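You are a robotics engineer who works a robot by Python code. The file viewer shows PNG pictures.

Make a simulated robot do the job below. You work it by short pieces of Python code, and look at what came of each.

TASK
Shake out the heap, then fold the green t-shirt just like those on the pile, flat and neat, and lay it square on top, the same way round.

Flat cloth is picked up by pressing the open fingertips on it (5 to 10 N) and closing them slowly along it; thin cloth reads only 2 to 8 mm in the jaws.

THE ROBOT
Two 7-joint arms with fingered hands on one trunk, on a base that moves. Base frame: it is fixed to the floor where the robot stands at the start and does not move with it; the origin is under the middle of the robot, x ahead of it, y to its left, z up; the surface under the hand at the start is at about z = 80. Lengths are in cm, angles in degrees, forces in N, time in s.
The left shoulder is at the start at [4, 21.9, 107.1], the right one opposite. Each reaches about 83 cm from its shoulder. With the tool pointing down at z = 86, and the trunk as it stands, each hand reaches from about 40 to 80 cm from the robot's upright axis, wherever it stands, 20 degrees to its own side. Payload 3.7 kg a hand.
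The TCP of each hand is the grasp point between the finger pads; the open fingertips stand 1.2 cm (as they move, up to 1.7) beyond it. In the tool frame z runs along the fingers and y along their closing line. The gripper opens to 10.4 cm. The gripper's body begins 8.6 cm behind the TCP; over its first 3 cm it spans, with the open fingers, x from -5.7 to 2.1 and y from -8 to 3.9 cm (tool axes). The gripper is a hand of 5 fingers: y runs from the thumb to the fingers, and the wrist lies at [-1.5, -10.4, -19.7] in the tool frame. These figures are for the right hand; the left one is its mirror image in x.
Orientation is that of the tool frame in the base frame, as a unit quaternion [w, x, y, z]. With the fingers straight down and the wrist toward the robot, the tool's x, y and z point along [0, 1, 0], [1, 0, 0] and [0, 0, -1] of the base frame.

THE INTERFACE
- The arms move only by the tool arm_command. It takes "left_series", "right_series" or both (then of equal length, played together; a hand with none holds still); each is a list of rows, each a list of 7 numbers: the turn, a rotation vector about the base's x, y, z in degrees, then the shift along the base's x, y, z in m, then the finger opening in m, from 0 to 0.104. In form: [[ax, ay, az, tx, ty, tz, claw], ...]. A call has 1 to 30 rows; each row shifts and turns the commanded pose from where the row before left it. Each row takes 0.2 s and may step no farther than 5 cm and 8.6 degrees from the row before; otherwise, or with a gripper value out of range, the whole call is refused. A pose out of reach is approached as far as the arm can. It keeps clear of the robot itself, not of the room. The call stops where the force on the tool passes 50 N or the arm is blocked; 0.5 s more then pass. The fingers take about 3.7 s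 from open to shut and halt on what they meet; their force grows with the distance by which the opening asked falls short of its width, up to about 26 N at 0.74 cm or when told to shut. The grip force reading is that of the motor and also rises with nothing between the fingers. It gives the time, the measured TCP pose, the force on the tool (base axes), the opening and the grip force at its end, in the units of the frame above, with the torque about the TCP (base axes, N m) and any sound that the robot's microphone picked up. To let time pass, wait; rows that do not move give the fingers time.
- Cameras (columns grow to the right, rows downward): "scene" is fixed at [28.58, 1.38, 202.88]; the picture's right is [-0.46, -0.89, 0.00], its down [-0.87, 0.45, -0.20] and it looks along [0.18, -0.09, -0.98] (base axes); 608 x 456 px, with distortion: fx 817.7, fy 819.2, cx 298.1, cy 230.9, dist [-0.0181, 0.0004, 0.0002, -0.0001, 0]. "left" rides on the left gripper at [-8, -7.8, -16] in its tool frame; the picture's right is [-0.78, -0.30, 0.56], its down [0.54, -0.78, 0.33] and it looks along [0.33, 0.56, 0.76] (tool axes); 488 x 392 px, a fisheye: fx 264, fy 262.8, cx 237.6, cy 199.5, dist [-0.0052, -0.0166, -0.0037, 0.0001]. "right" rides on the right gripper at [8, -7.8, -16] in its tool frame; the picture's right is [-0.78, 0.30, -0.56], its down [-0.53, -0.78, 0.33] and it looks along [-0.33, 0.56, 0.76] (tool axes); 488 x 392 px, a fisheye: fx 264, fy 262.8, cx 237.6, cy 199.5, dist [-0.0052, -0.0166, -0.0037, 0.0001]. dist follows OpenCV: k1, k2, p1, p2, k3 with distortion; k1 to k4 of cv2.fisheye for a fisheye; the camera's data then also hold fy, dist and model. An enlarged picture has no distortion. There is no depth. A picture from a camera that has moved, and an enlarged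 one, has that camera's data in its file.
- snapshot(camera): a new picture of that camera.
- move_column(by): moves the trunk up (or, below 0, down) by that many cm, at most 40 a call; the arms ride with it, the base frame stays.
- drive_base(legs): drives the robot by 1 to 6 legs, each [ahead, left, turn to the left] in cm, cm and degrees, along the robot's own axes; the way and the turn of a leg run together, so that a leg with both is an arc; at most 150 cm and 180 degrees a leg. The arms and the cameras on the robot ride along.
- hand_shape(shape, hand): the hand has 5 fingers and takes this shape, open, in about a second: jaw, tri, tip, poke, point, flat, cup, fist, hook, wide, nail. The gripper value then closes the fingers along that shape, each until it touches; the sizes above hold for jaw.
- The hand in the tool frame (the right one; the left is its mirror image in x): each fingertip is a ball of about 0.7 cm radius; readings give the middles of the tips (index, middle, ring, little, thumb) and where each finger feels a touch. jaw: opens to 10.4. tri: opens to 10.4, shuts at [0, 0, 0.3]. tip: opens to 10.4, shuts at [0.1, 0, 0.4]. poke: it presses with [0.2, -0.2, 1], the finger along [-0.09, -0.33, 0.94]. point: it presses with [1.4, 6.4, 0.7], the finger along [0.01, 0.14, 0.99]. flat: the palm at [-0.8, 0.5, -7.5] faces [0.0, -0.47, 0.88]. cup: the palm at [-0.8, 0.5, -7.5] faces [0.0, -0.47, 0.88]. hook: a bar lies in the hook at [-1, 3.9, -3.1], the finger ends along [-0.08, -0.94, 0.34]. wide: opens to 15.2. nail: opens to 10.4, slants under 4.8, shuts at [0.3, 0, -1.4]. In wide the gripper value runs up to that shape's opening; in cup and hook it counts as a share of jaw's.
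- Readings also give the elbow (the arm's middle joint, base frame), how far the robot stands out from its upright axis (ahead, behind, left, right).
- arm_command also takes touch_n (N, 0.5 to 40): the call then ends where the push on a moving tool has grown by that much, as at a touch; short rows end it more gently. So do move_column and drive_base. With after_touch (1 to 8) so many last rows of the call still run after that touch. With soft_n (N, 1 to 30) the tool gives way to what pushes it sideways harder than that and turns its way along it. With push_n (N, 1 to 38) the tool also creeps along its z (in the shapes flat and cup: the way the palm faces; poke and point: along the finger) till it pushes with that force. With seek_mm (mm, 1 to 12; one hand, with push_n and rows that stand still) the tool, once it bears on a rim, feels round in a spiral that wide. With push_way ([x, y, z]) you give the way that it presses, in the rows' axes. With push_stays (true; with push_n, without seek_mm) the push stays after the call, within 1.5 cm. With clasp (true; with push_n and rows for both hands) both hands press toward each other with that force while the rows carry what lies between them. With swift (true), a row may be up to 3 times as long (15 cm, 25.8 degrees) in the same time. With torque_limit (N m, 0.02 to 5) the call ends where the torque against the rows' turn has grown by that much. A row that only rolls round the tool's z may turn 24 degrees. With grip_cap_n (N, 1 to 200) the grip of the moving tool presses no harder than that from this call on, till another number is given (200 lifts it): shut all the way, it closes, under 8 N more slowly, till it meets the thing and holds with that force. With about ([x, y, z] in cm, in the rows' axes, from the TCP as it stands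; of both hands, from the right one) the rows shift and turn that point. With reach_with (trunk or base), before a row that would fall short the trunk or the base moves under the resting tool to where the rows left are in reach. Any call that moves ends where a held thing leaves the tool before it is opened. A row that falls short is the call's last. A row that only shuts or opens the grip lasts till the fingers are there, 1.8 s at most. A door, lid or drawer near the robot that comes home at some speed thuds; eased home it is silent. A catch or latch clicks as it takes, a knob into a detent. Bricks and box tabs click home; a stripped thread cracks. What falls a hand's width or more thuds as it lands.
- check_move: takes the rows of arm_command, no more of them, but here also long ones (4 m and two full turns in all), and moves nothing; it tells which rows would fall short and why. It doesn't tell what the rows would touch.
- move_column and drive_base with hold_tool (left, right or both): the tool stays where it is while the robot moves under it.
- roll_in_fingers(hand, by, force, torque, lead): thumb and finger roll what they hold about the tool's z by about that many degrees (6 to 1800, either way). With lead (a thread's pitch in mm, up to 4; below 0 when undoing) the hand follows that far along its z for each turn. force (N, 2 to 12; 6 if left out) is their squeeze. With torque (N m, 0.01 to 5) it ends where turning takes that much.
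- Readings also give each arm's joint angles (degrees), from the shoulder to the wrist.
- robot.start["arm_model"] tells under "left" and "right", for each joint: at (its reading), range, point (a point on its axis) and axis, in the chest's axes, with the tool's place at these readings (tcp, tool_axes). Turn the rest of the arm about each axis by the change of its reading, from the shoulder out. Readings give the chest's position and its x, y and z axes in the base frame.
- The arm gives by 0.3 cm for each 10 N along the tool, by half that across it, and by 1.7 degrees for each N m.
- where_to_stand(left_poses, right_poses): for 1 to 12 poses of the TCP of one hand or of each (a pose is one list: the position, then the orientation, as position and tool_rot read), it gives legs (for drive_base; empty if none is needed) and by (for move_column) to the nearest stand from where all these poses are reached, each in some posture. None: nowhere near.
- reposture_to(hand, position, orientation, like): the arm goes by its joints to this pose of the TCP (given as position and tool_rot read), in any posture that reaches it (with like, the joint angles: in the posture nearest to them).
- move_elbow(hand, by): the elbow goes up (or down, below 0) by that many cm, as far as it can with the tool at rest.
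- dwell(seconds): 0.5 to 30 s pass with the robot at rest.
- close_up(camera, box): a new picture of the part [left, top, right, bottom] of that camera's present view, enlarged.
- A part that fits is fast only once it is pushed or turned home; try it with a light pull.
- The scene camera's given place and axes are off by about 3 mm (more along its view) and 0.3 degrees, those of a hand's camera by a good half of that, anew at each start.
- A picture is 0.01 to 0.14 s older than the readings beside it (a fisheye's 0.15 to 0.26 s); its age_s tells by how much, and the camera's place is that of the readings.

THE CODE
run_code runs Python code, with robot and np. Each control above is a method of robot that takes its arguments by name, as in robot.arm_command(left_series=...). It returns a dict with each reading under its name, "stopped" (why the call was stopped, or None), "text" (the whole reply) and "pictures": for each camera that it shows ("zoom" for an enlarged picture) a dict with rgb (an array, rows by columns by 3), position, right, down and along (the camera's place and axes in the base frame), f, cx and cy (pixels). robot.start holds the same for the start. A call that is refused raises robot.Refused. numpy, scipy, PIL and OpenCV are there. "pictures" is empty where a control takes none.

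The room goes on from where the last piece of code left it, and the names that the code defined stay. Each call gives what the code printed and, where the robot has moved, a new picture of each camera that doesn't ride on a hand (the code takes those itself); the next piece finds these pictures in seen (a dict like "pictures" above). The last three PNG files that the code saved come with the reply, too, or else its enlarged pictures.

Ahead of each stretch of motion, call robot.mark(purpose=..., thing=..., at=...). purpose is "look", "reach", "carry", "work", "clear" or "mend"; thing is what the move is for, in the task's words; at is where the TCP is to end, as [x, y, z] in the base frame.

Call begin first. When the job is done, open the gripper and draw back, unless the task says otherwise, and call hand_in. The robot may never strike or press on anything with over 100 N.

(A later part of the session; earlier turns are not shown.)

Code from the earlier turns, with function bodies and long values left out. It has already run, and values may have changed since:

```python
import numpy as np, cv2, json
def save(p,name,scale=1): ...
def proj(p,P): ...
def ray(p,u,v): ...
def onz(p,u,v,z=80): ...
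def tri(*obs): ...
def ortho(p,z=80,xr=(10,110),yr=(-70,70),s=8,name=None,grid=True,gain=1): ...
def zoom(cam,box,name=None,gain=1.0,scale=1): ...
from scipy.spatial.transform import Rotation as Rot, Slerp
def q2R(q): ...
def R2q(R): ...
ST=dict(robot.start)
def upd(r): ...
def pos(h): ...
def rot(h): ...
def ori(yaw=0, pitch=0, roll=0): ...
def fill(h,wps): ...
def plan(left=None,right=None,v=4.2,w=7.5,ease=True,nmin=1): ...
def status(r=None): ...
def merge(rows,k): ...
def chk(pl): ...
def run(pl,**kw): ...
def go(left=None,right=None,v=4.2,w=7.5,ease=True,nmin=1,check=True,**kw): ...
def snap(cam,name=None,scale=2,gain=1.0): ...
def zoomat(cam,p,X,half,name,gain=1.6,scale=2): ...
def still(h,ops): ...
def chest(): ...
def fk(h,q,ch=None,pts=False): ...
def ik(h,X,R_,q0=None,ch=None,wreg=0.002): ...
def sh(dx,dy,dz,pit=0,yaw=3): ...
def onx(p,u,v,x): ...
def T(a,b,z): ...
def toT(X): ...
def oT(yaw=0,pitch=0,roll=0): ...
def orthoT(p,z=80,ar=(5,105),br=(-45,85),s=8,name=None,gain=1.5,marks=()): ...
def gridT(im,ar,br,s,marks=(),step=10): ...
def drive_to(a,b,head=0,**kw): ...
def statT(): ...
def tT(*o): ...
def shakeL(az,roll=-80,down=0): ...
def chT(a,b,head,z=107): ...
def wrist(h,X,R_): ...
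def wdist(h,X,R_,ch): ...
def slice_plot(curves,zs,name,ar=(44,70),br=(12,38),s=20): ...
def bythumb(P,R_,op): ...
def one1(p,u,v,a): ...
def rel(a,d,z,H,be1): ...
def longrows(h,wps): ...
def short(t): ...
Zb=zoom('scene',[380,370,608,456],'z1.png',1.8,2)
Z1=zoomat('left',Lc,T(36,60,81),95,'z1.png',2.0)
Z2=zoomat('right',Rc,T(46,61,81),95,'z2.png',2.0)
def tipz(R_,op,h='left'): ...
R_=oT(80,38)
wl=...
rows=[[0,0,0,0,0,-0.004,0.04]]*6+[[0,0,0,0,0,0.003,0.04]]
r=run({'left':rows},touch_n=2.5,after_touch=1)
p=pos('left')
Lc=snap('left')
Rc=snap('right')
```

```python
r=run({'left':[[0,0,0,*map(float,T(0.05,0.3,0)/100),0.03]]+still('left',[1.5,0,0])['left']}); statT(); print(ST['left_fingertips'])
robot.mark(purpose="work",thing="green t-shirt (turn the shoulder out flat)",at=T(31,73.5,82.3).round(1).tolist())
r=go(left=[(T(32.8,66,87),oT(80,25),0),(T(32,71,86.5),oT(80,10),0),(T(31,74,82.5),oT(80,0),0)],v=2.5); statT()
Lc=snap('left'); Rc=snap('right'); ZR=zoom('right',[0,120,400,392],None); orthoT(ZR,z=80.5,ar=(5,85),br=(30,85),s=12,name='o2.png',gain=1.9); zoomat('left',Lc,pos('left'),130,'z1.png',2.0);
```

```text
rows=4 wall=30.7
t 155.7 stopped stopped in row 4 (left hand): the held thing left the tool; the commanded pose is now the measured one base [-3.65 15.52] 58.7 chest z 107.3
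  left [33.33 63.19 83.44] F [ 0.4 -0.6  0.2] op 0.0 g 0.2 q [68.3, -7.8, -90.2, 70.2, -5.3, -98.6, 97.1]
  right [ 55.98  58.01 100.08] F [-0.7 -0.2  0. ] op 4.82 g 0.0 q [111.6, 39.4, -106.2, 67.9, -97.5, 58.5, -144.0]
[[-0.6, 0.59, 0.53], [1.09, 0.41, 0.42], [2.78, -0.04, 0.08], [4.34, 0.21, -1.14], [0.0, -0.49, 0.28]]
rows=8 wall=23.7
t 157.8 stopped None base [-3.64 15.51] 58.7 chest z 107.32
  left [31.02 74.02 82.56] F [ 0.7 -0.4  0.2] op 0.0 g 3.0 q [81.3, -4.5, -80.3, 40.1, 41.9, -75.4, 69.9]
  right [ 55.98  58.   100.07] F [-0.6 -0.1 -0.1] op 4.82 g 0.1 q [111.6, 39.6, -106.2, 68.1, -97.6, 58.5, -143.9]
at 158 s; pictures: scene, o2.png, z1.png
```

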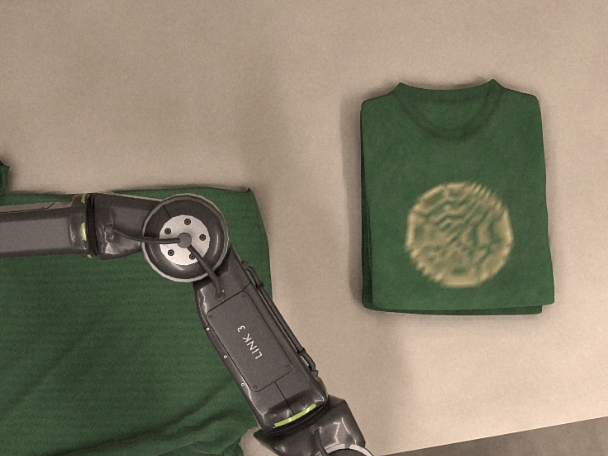

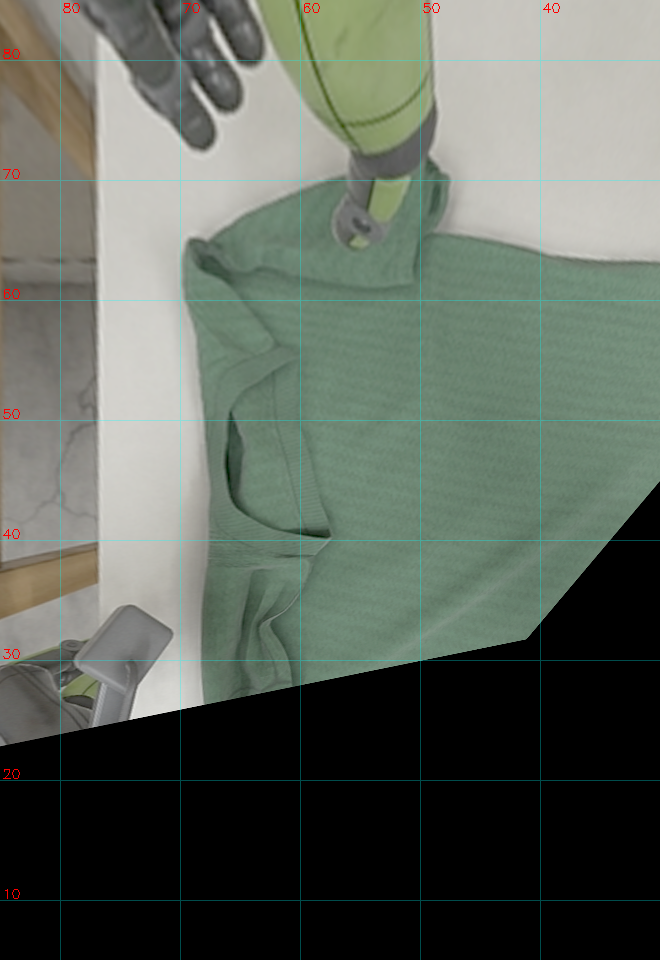

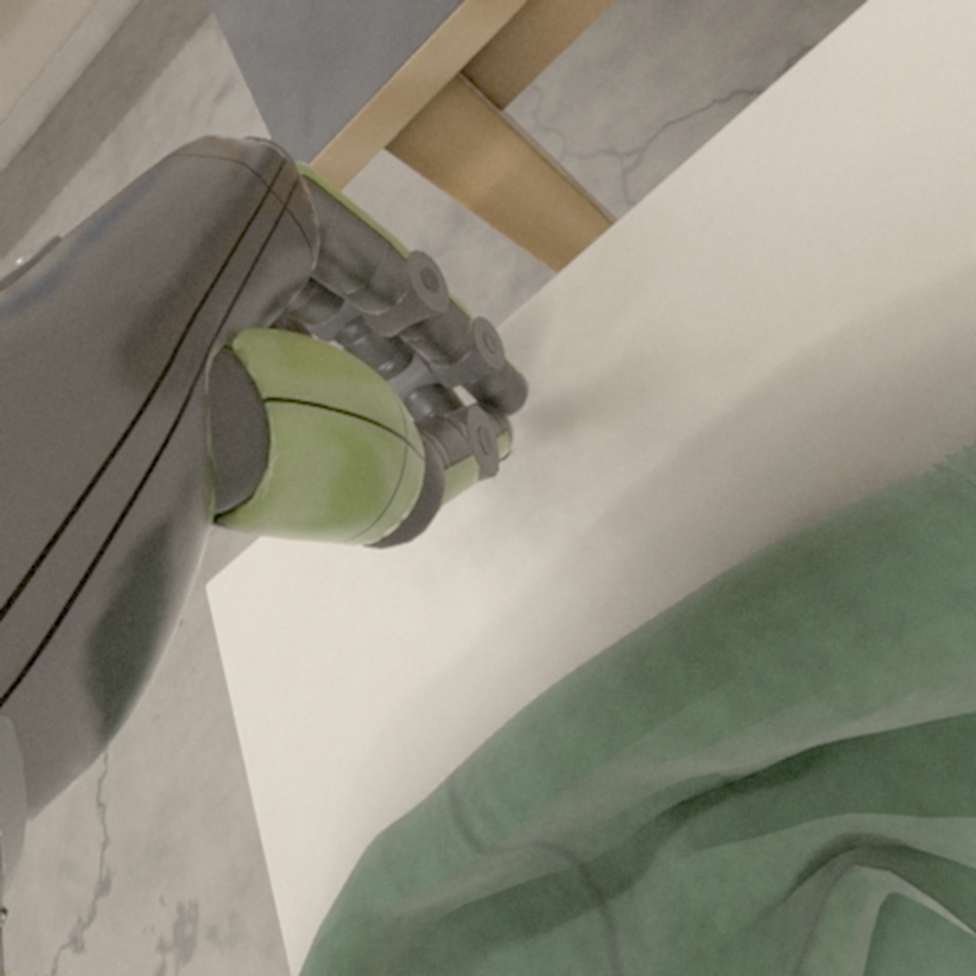

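```python
robot.mark(purpose="mend",thing="green t-shirt (folded-back shoulder)",at=T(36,62,82).round(1).tolist())
r=go(left=[(T(32,72,89),oT(80,0),2.5),(T(35.5,62,90),oT(82,0),5.5)],v=2.5); statT()
Lc=snap('left'); Rc=snap('right'); Z1=zoomat('left',Lc,T(35,62,82),75,'z1.png',2.0); Z2=zoomat('right',Rc,T(36,62,82),65,'z2.png',2.0)
orthoT(Z1,z=82,ar=(20,50),br=(50,75),s=30,name='o1.png',gain=2.0);
```

```text
rows=9 wall=3.5
t 160.0 stopped None base [-3.65 15.52] 58.7 chest z 107.48
  left [35.5  62.03 90.  ] F [ 0.5 -0.2  0. ] op 5.3 g 0.1 q [90.8, -12.1, -85.8, 50.8, 50.7, -90.5, 85.1]
  right [ 55.99  58.   100.04] F [-0.3  0.  -0.1] op 4.82 g 0.0 q [111.3, 39.6, -106.0, 68.1, -97.8, 58.5, -143.8]
at 160 s; pictures: scene, z1.png, z2.png, o1.png
```

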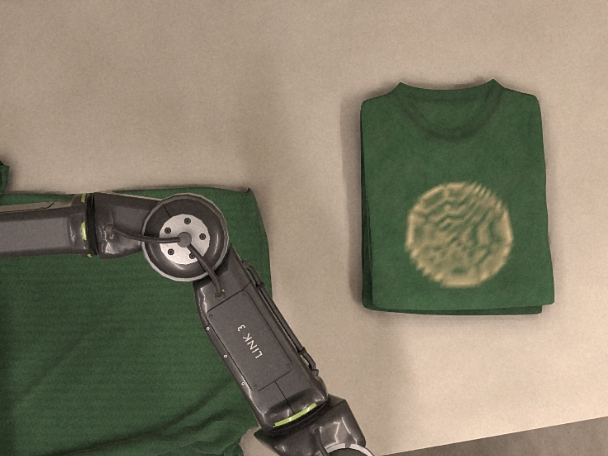

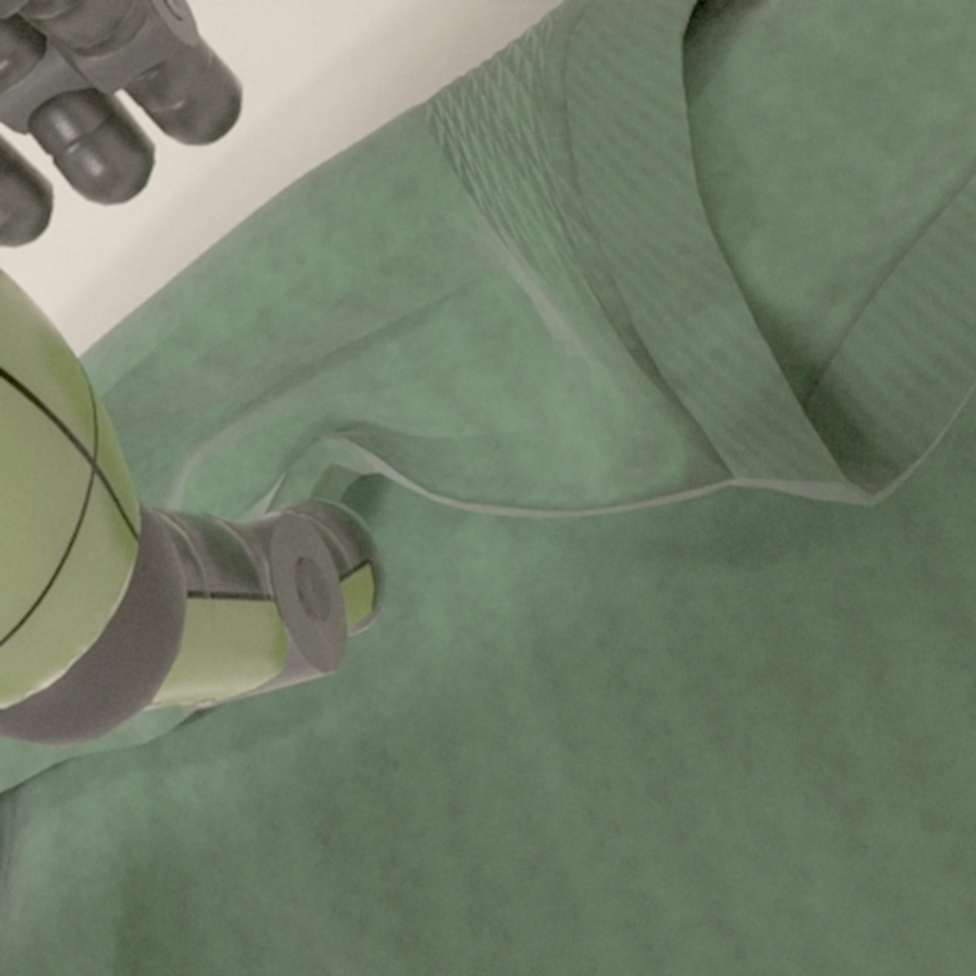

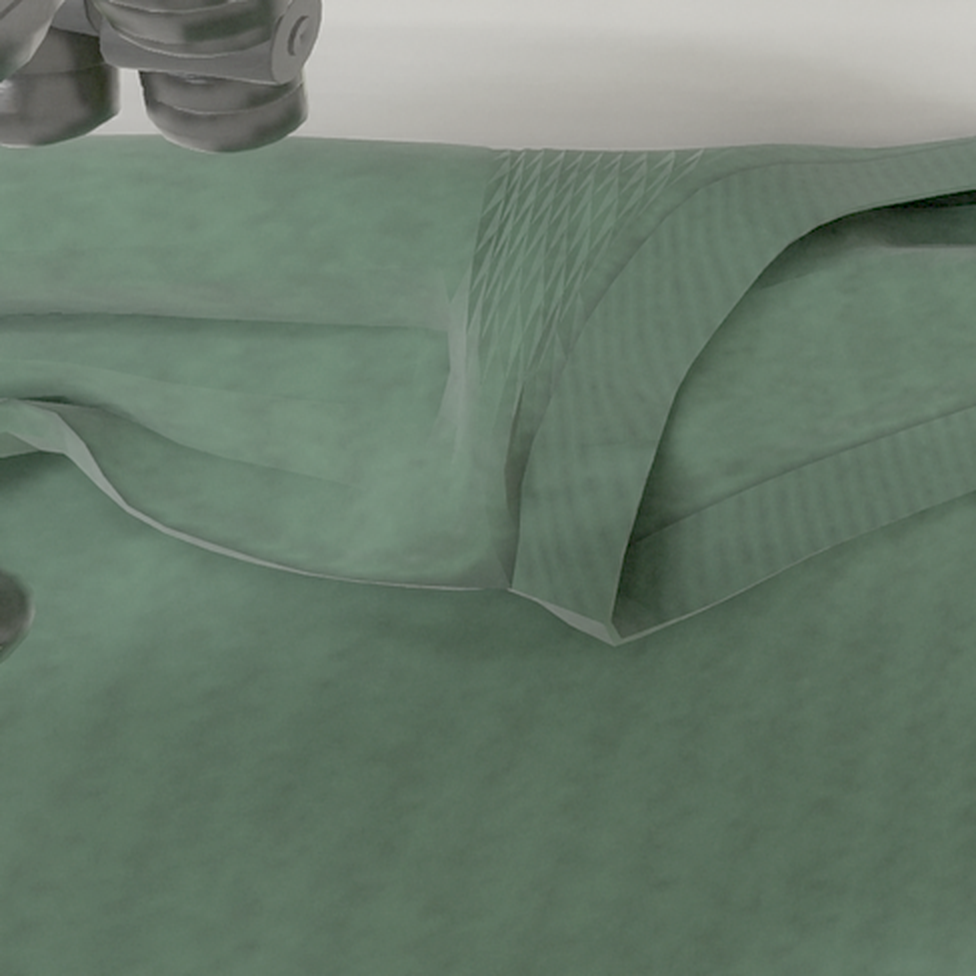

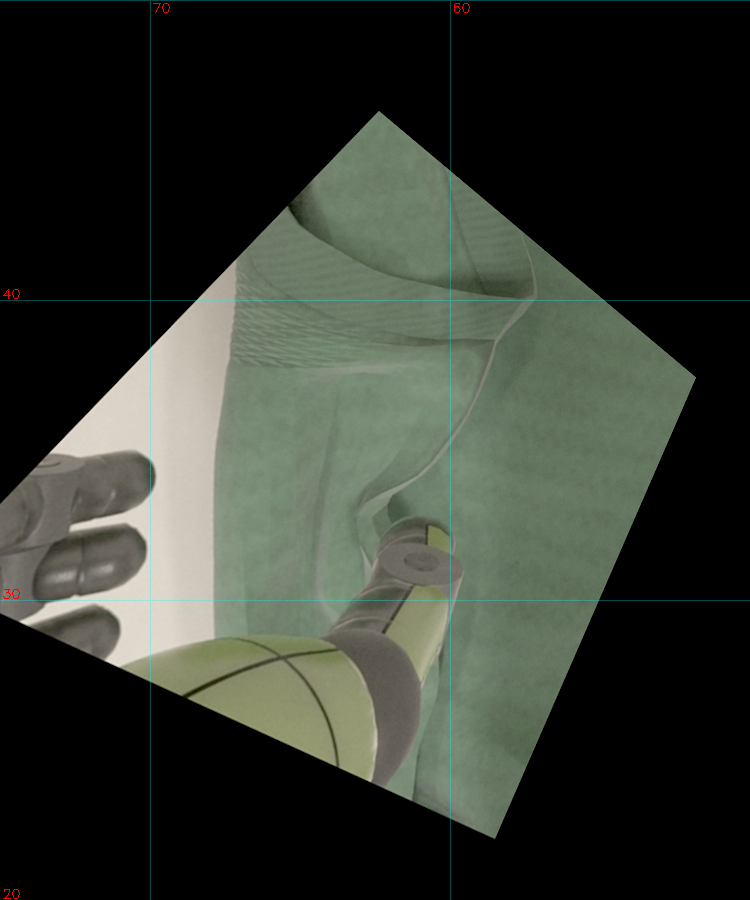

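```python
Rg=oT(84,2)
go(left=[(T(37,61.1,86),Rg,5.4),(T(37,61.1,82.6),Rg,5.4)],v=2.5)
r=run({'left':[[0,0,0,0,0,-0.004,0.054]]*5},touch_n=2.5); statT()
fw=Rg.apply([0,1,0]); fw[2]=0
ops=[4.6,3.8,3.0,2.2,1.4,0.6,0]
rows=[];prev=5.4
for o in ops: rows.append([0,0,0,*map(float,fw*(prev-o)/2/100*0.9),o/100]); prev=o
rows=[x for row in rows for x in ([0,0,0,*[c/2 for c in row[3:6]],row[6]+0.004*(row[6]>0)],[0,0,0,*[c/2 for c in row[3:6]],row[6]])]+[[0,0,0,0,0,0,0.0]]*2
r=run({'left':rows}); statT(); print(ST['left_fingertips'])
Lc=snap('left'); Rc=snap('right'); Z1=zoomat('left',Lc,pos('left'),75,'z1.png',2.0); Z2=zoomat('right',Rc,pos('left'),65,'z2.png',2.0)
```

```text
rows=6 wall=16.9
rows=5 wall=27.9
t 163.1 stopped stopped in row 4 (left hand): the force on the tool changed by as much as was asked; the commanded pose now lies on the row's line, as far along as the tool got base [-3.65 15.52] 58.7 chest z 107.48
  left [36.99 61.05 81.7 ] F [-0.1 -0.6  1.5] op 5.46 g 0.1 q [82.1, -17.7, -89.8, 42.8, 43.9, -84.5, 89.3]
  right [ 55.96  58.02 100.05] F [-0.3 -0.3  0.1] op 4.82 g 0.0 q [111.3, 39.5, -106.0, 68.0, -97.8, 58.5, -143.8]
rows=16 wall=89.2
t 166.5 stopped None base [-3.65 15.52] 58.7 chest z 107.48
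  left [37.29 63.48 81.72] F [-0.6 -0.9  1.3] op 0.81 g 26.4 q [82.2, -19.5, -88.9, 34.7, 44.0, -80.4, 84.5]
  right [ 55.97  58.   100.09] F [-0.4 -0.2  0.3] op 4.82 g 0.1 q [111.4, 39.5, -106.0, 68.0, -97.8, 58.5, -143.8]
[[-0.69, 1.29, 0.36], [1.19, 1.08, 0.29], [2.82, 0.75, 0.08], [4.27, 0.89, -1.16], [-0.24, -0.06, -0.03]]
at 167 s; pictures: scene, z1.png, z2.png
```

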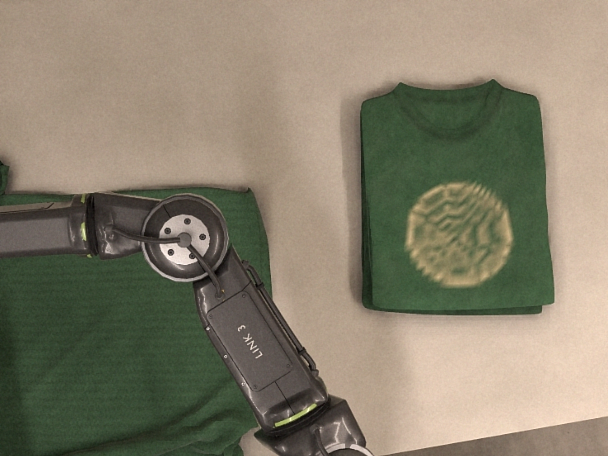

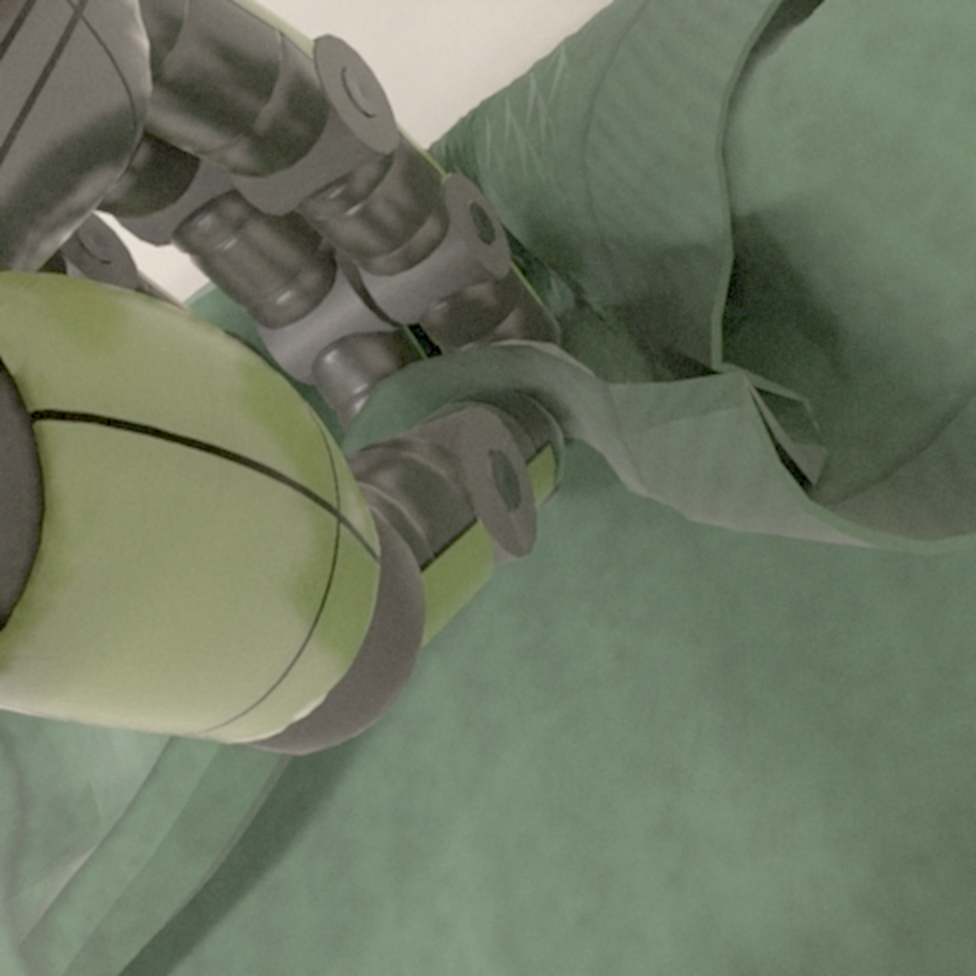

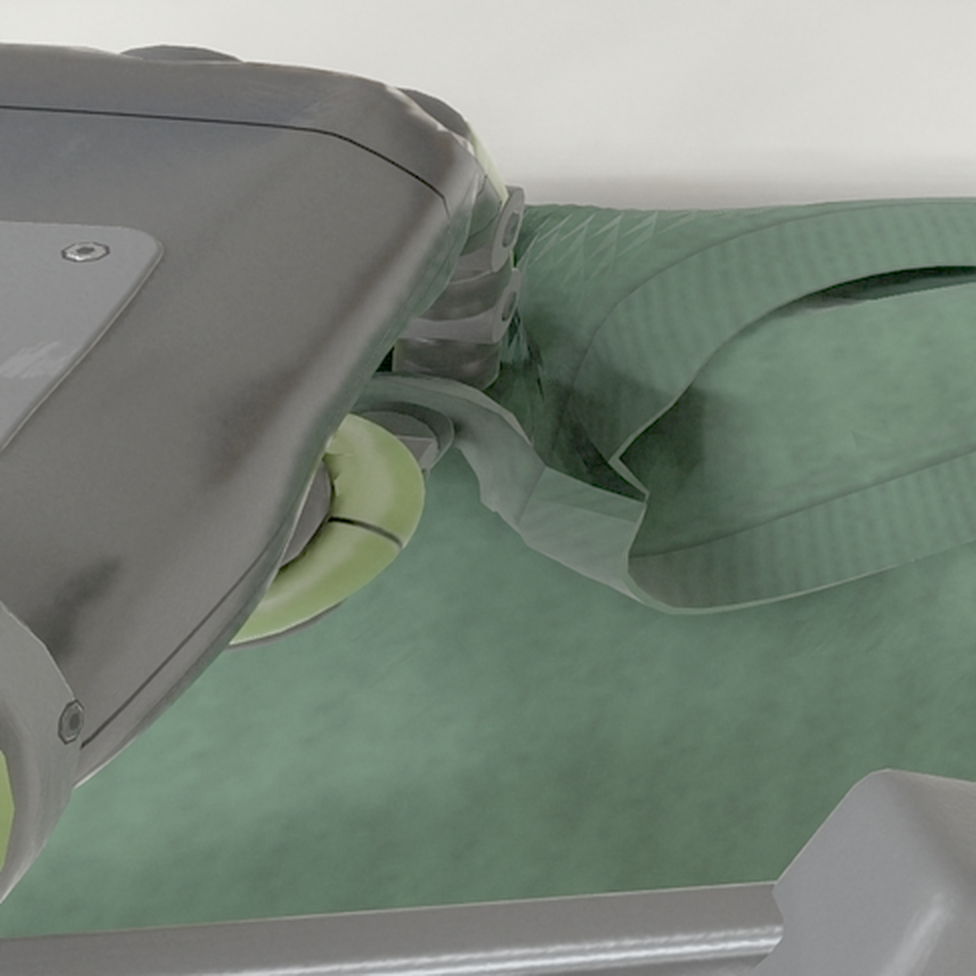

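```python
robot.mark(purpose="work",thing="green t-shirt (turn the shoulder and collar out flat)",at=T(37.5,75.5,82.3).round(1).tolist())
ok=False
for yaw,pit in((70,12),(60,20),(55,28)):
    pl=plan(left=[(T(37.3,65,85.5),oT(78,6),0),(T(37.5,71,86),oT(yaw+4,pit-3),0),(T(37.5,75.5,82.6),oT(yaw,pit),0)],v=2.2); t=chk(pl); print(yaw,pit,short(t))
    if 'every row' in t: ok=True; break
if ok:
    r=run(pl); statT()
    Lc=snap('left'); Rc=snap('right'); ZR=zoom('right',[0,120,400,392],None); orthoT(ZR,z=80.5,ar=(5,85),br=(30,85),s=12,name='o2.png',gain=1.9); zoomat('left',Lc,pos('left'),130,'z1.png',2.0);
```

```text
70 12 every row is in reach
rows=10 wall=76.7
t 169.4 stopped None base [-3.64 15.51] 58.7 chest z 107.48
  left [37.57 75.56 82.55] F [ 0.2 -0.8  0.5] op 0.2 g 26.1 q [81.7, -21.6, -86.6, 9.6, 41.1, -51.3, 60.0]
  right [ 55.95  58.04 100.09] F [-0.6 -0.3 -0.2] op 4.82 g 0.0 q [111.4, 39.5, -106.0, 68.1, -97.8, 58.5, -143.8]
at 171 s; pictures: scene, o2.png, z1.png
```

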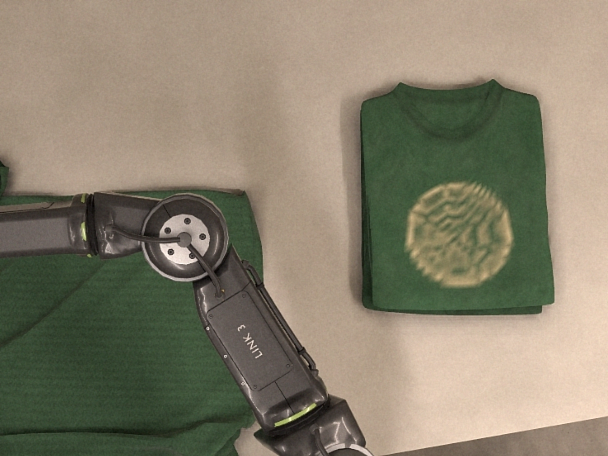

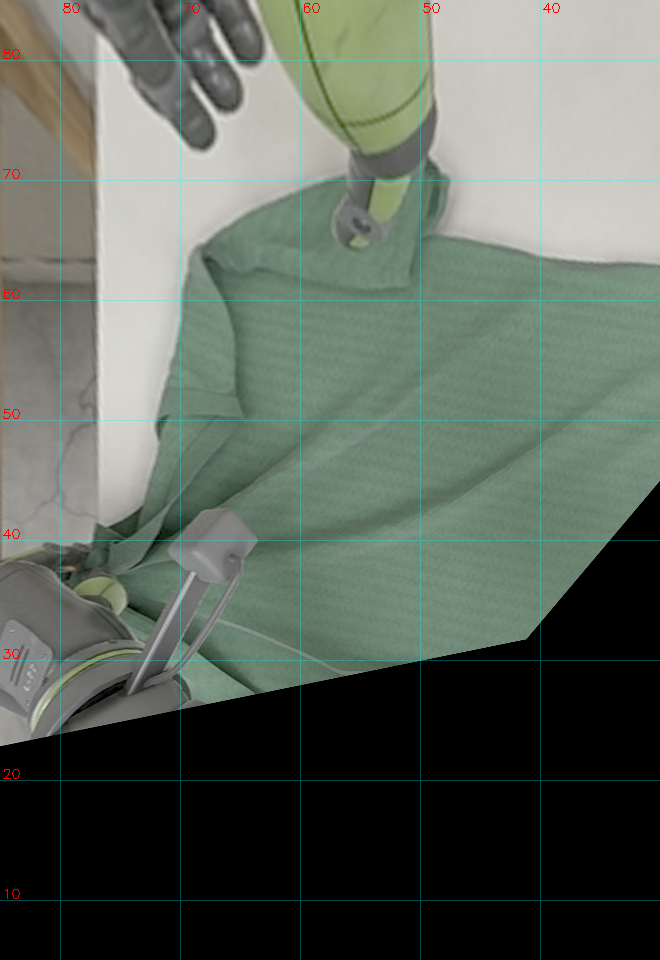

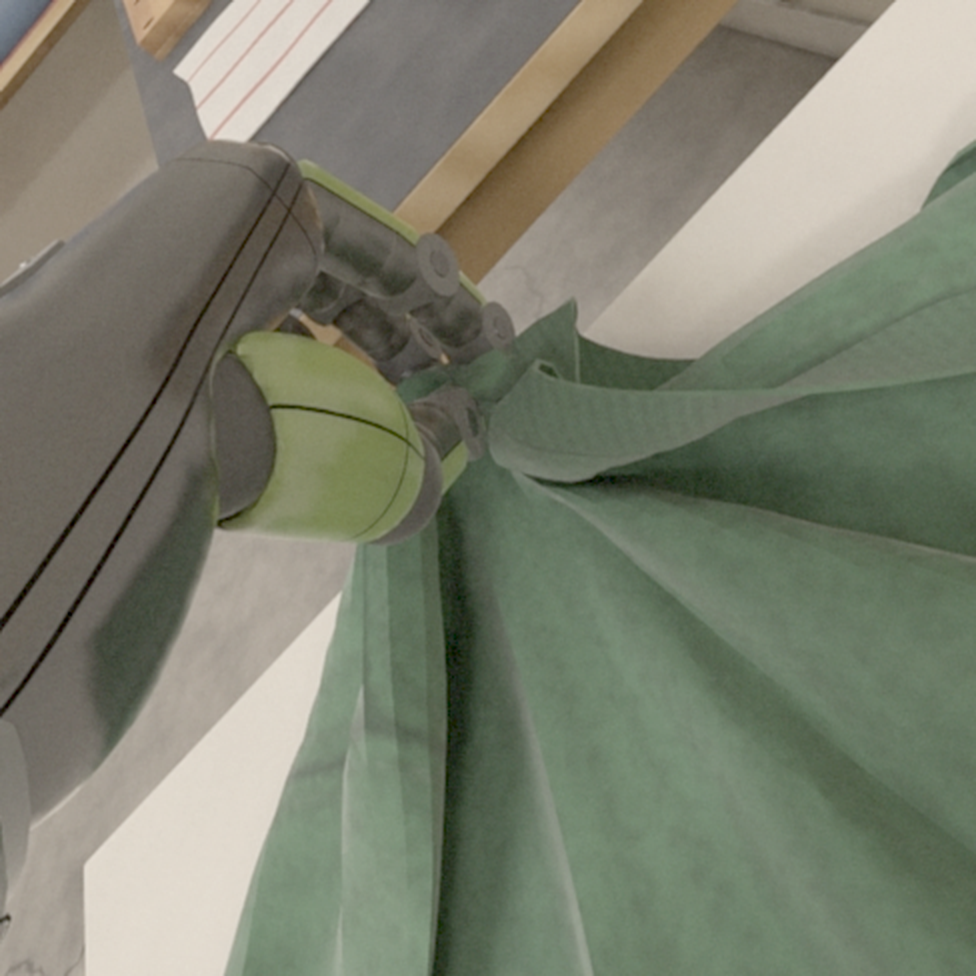

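```python
robot.mark(purpose="clear",thing="green t-shirt",at=T(30,62,100).round(1).tolist())
pl=plan(left=[(T(36,74.5,82.3),None,0)],v=1.2)
pl['left']+=[[0,0,0,0,0,0,0.03]]
run(pl)
r=go(left=[(T(36,74.5,87),oT(68,12),4),(T(30,62,103),oT(55,0),5)],right=[(T(56,57,102),oT(55,5),5),(T(57,55,105),oT(55,0),5)],v=3); statT()
def look(name,cams=('left','right','scene'),z=80.5,ar=(5,90),br=(0,85),s=11):
    out={}
    for c in cams:
        p=snap(c) if c=='scene' else zoom(c,[88,120,488,392] if c=='left' else [0,120,400,392],None)
        out[c]=p; orthoT(p,z=z,ar=ar,br=br,s=s,name=f'{name}_{c}.png',gain=1.9)
    return out
V=look('v',('left','right'),ar=(5,85),br=(25,85),s=12)
```

```text
rows=5 wall=48.6
rows=11 wall=43.1
t 176.6 stopped None base [-3.64 15.51] 58.7 chest z 107.46
  left [ 30.    62.04 102.94] F [ 0.3 -0.2  0. ] op 4.81 g 0.0 q [100.1, 5.7, -75.0, 73.0, 61.9, -90.8, 60.2]
  right [ 56.96  54.99 104.94] F [-0.2  0.1 -0.4] op 4.82 g 0.0 q [115.5, 39.6, -103.1, 61.8, -90.5, 68.3, -153.3]
at 177 s; pictures: scene, v_left.png, v_right.png
```

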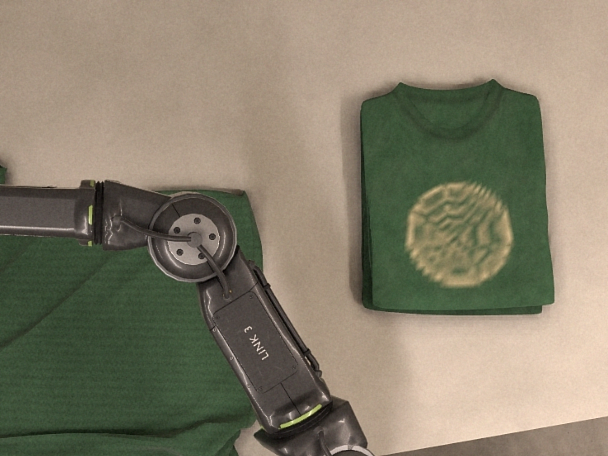

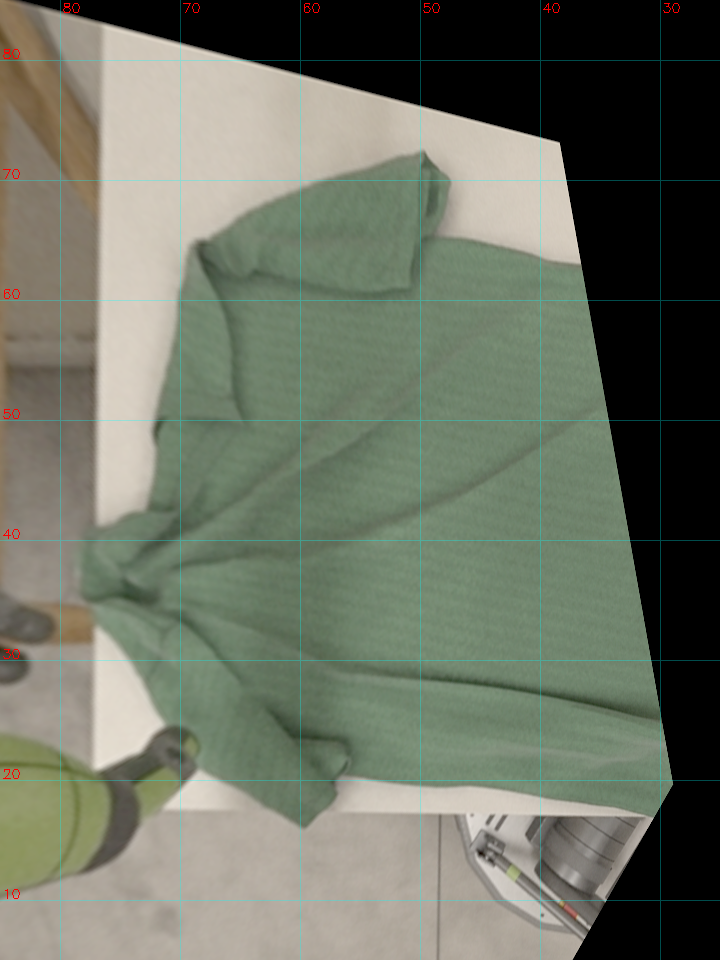

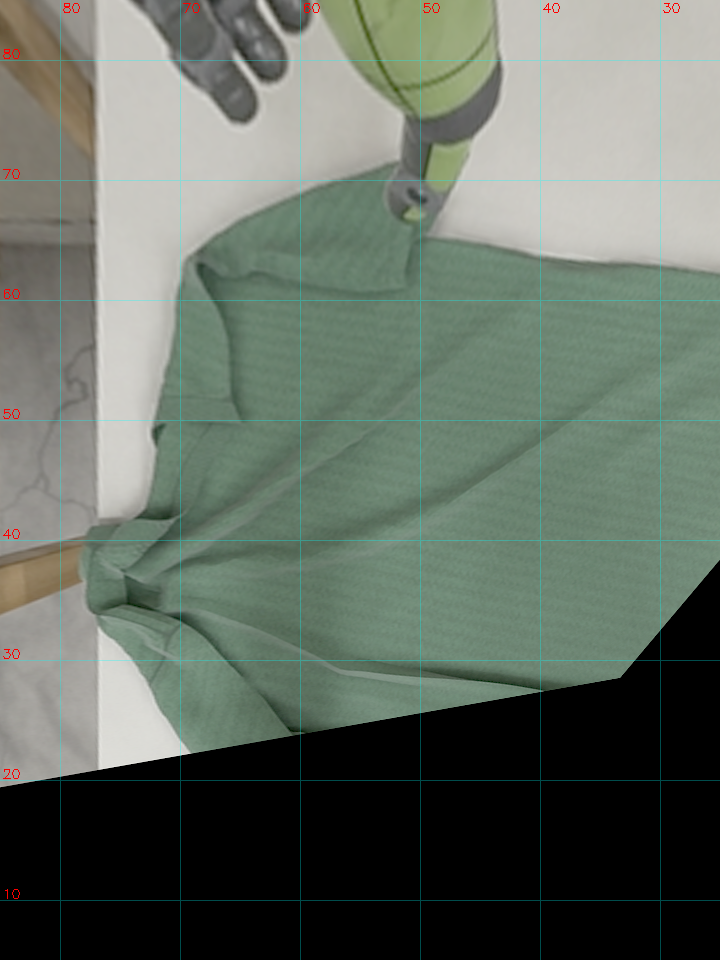

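```python
def torobot(X,pose):
    a,b,H=pose; t=toT(X); return Rot.from_euler('z',-H,degrees=True).apply([t[0]-a,t[1]-b,0])[:2].round(0)
for z in(10,25): print(z,[torobot(onz(Zb,u/2,v/2,z),(-4,-17.28,58.7)) for u,v in[(790,725),(880,830),(925,900)]])
pl_=V['left']
for z in(10,25):
    out=[]
    for a,b in[(17,47),(13,45.5),(10,43),(8,40),(7.5,37.5)]:
        u,v=proj(pl_,T(a,b,80.5)); out.append(torobot(onz(pl_,u,v,z),(-3.64,15.51,58.7)))
    print(z,out)
Z1=zoom('left',[150,300,400,392],'z1.png',1.8,2)
Rc=snap('right'); Z2=zoomat('right',Rc,T(62,64,81),55,'z2.png',2.0)
```

```text
10 [array([-13., -25.]), array([-18., -22.]), array([-20., -20.])]
25 [array([ -9., -24.]), array([-13., -21.]), array([-16., -19.])]
10 [array([17., 18.]), array([ 7., 26.]), array([-3., 30.]), array([-13.,  30.]), array([-20.,  27.])]
25 [array([21., 14.]), array([13., 21.]), array([ 4., 24.]), array([-5., 24.]), array([-11.,  22.])]
at 177 s; pictures: z1.png, z2.png
```

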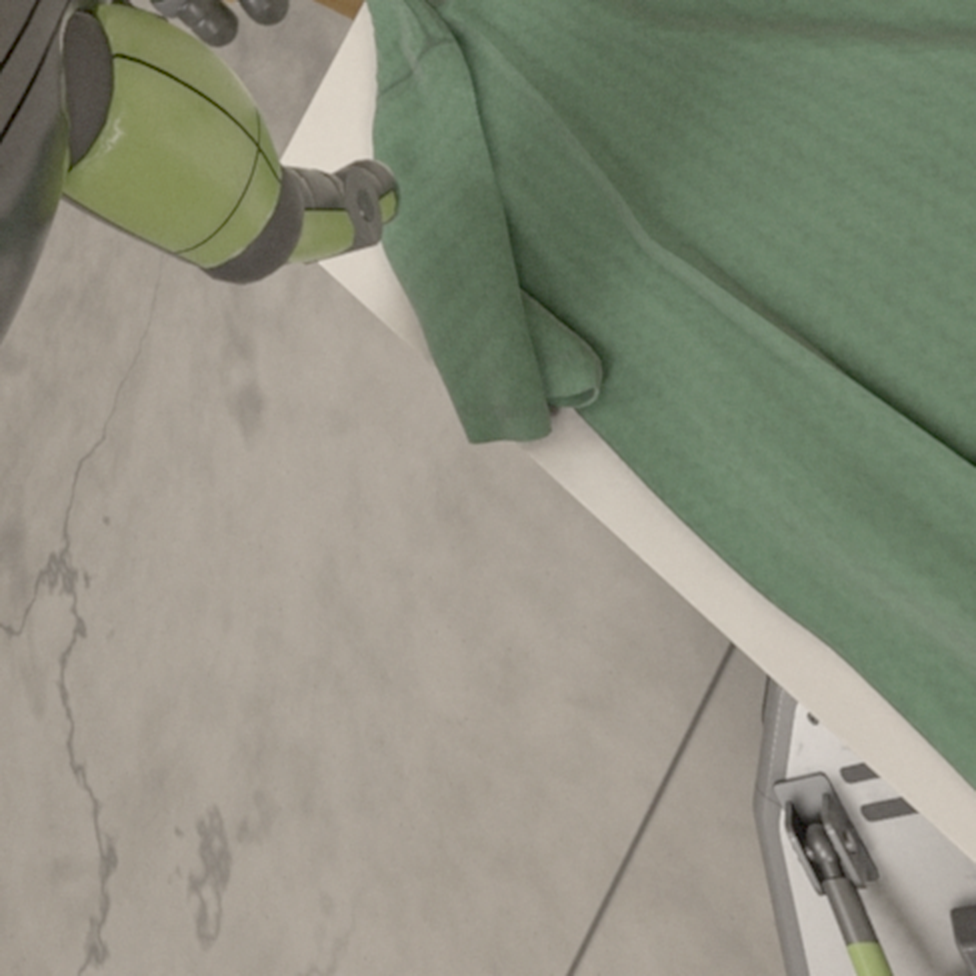

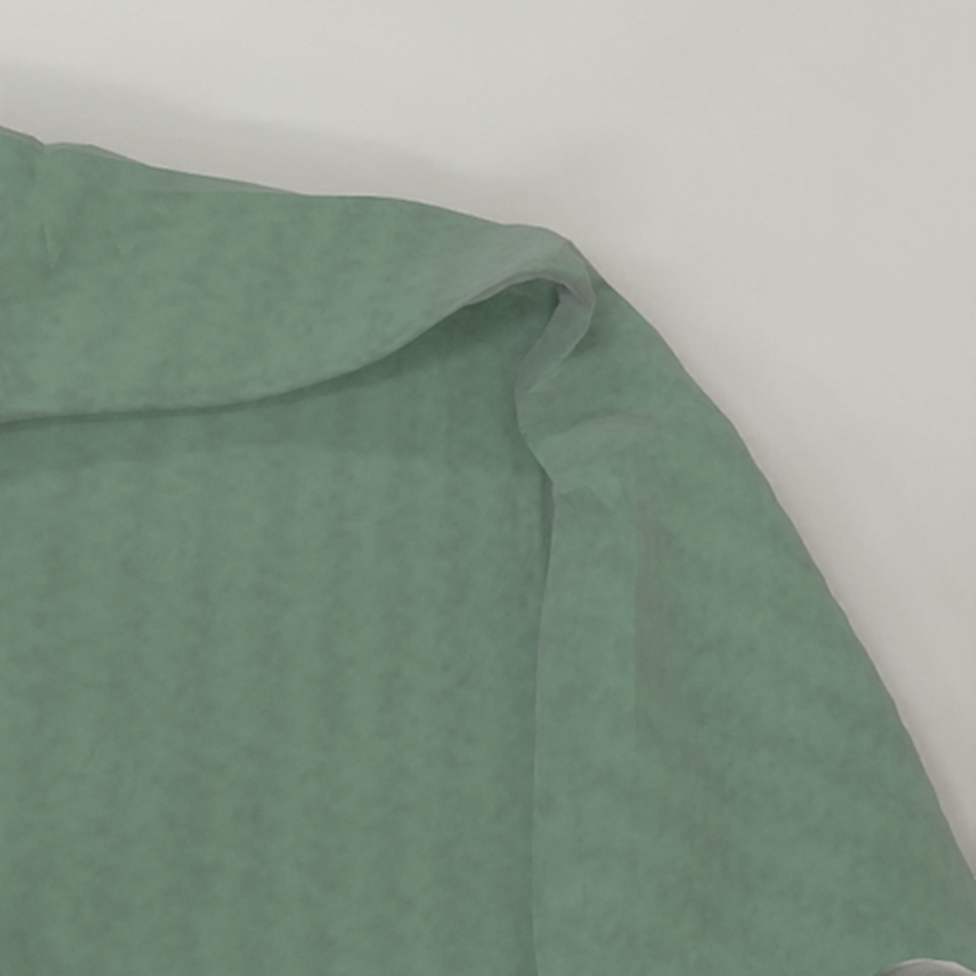

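```python
robot.mark(purpose="reach",thing="green t-shirt (far shoulder end and far hem corner)",at=T(63,67,82).round(1).tolist())
r=drive_to(-4,37,0); statT(); print(r['text'][-40:])
r=go(left=[(T(61,66,97),oT(-10,0),5)],right=[(T(54,14,97),oT(0,0),4.6)],v=3.8); statT()
V=look('v',ar=(5,85),br=(0,85),s=11)
```

```text
wall 4
t 179.6 stopped None base [-3.88 36.76] -0.9 chest z 107.45
  left [ 53.39  31.51 102.98] F [-0.3 -0.5  0.2] op 4.81 g 0.1 q [100.1, 5.6, -75.0, 73.0, 61.9, -90.9, 60.2]
  right [ 61.16   4.66 104.99] F [-0.5 -0.2  0.2] op 4.82 g 0.2 q [115.5, 39.3, -103.1, 61.4, -90.5, 68.6, -153.7]
 0.9493, 0.0011], [0.0025, -0.002, 1.0]]
rows=12 wall=6.5
t 183.0 stopped None base [-3.88 36.75] -0.9 chest z 107.49
  left [61.01 65.98 96.89] F [-0.4 -0.1  0.2] op 4.81 g 0.1 q [88.2, 44.3, -67.9, 70.1, 71.8, -73.2, 14.9]
  right [54.01 13.95 97.08] F [-0.5  0.4  0.1] op 4.62 g 0.0 q [113.7, 45.7, -106.4, 93.9, -102.0, 64.9, -128.2]
at 183 s; pictures: scene, v_left.png, v_right.png, v_scene.png
```

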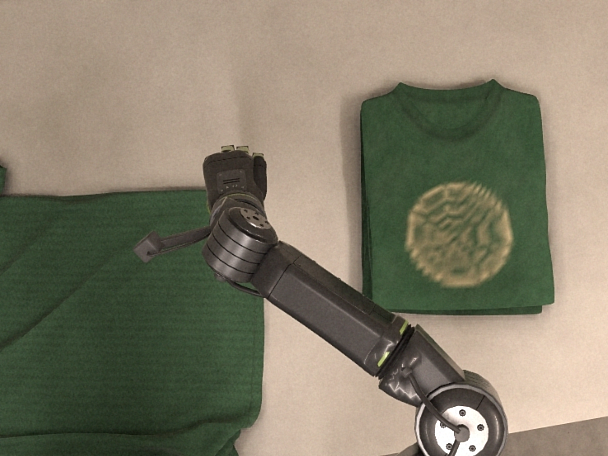

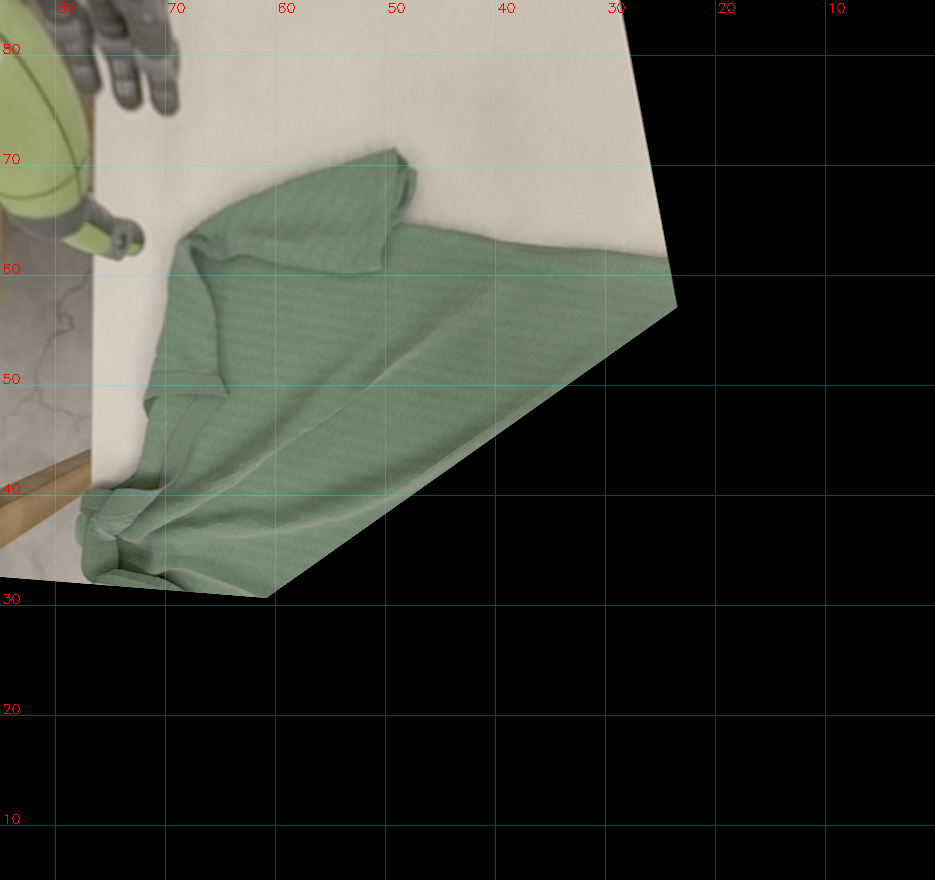

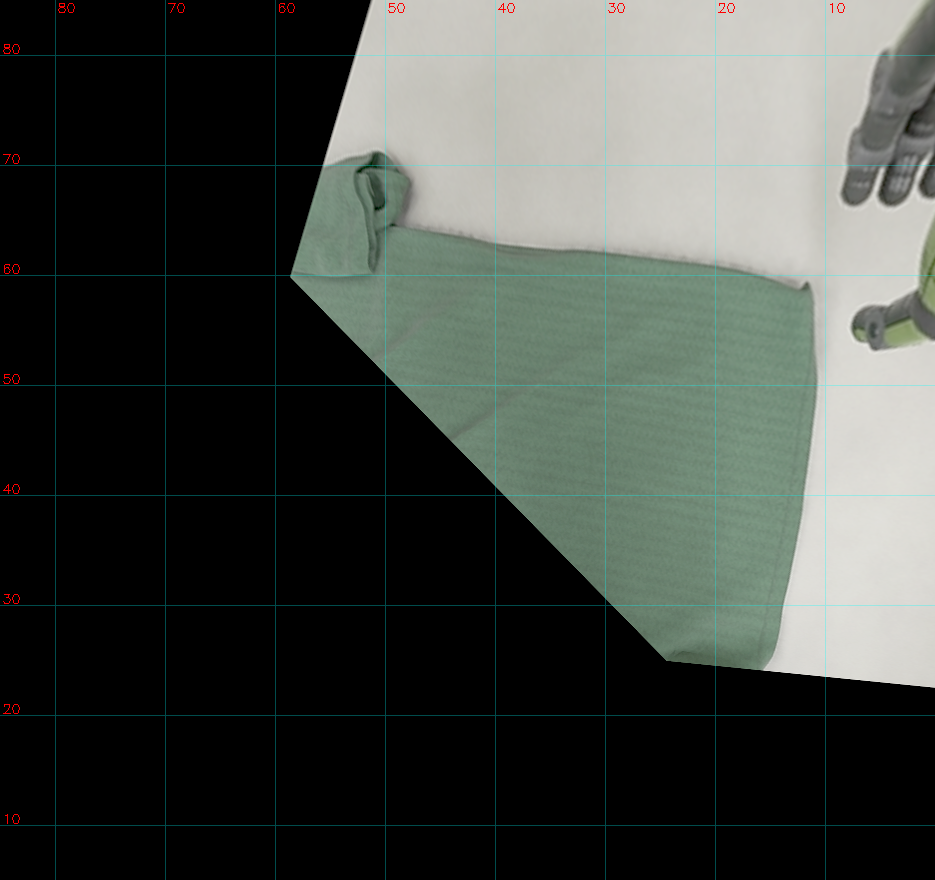

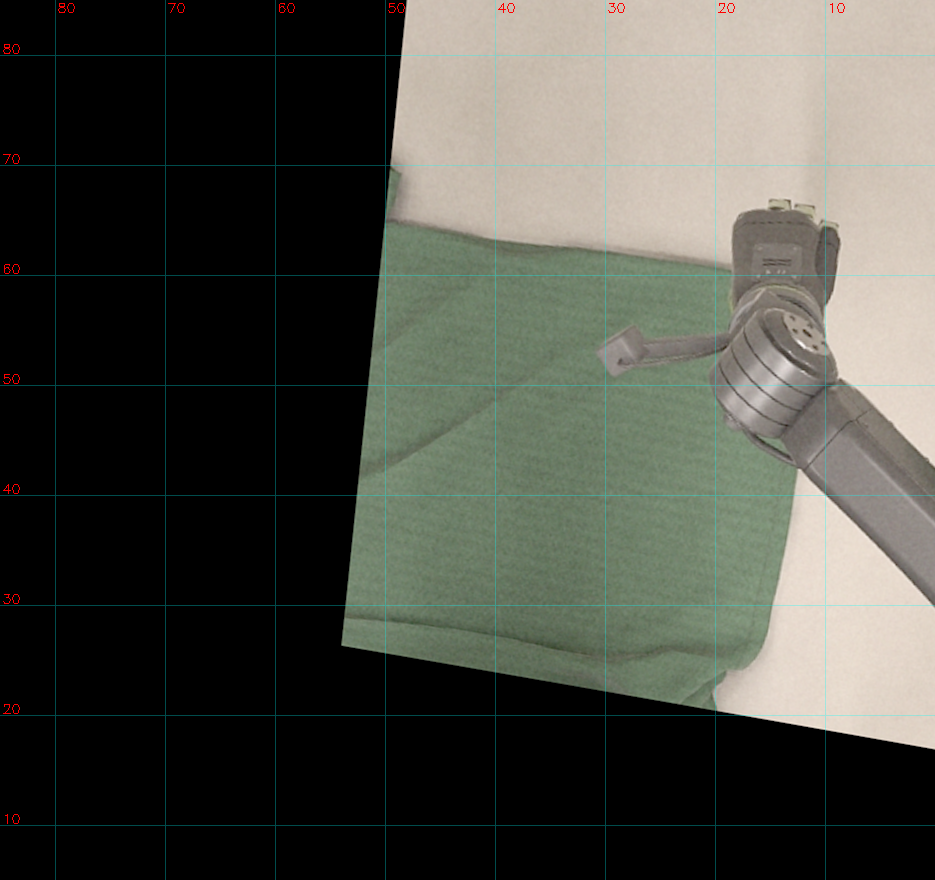

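```python
Lc=snap('left'); Rc=snap('right')
Z1=zoomat('left',Lc,T(62,65,81.5),50,'z1.png',2.0); Z3=zoomat('right',Rc,T(57,15,80.5),50,'z2.png',2.0)
orthoT(Z1,z=82,ar=(54,72),br=(56,74),s=40,name='o1.png',gain=2.0);
print('nub',tT((Z2,572,245),(Z1,*(proj(Z1,T(63,68.5,80.5))*2))))
```

```text
nub (array([60.56, 66.47, 87.71]), array([0.02, 0.02]))
at 183 s; pictures: z1.png, z2.png, o1.png
```

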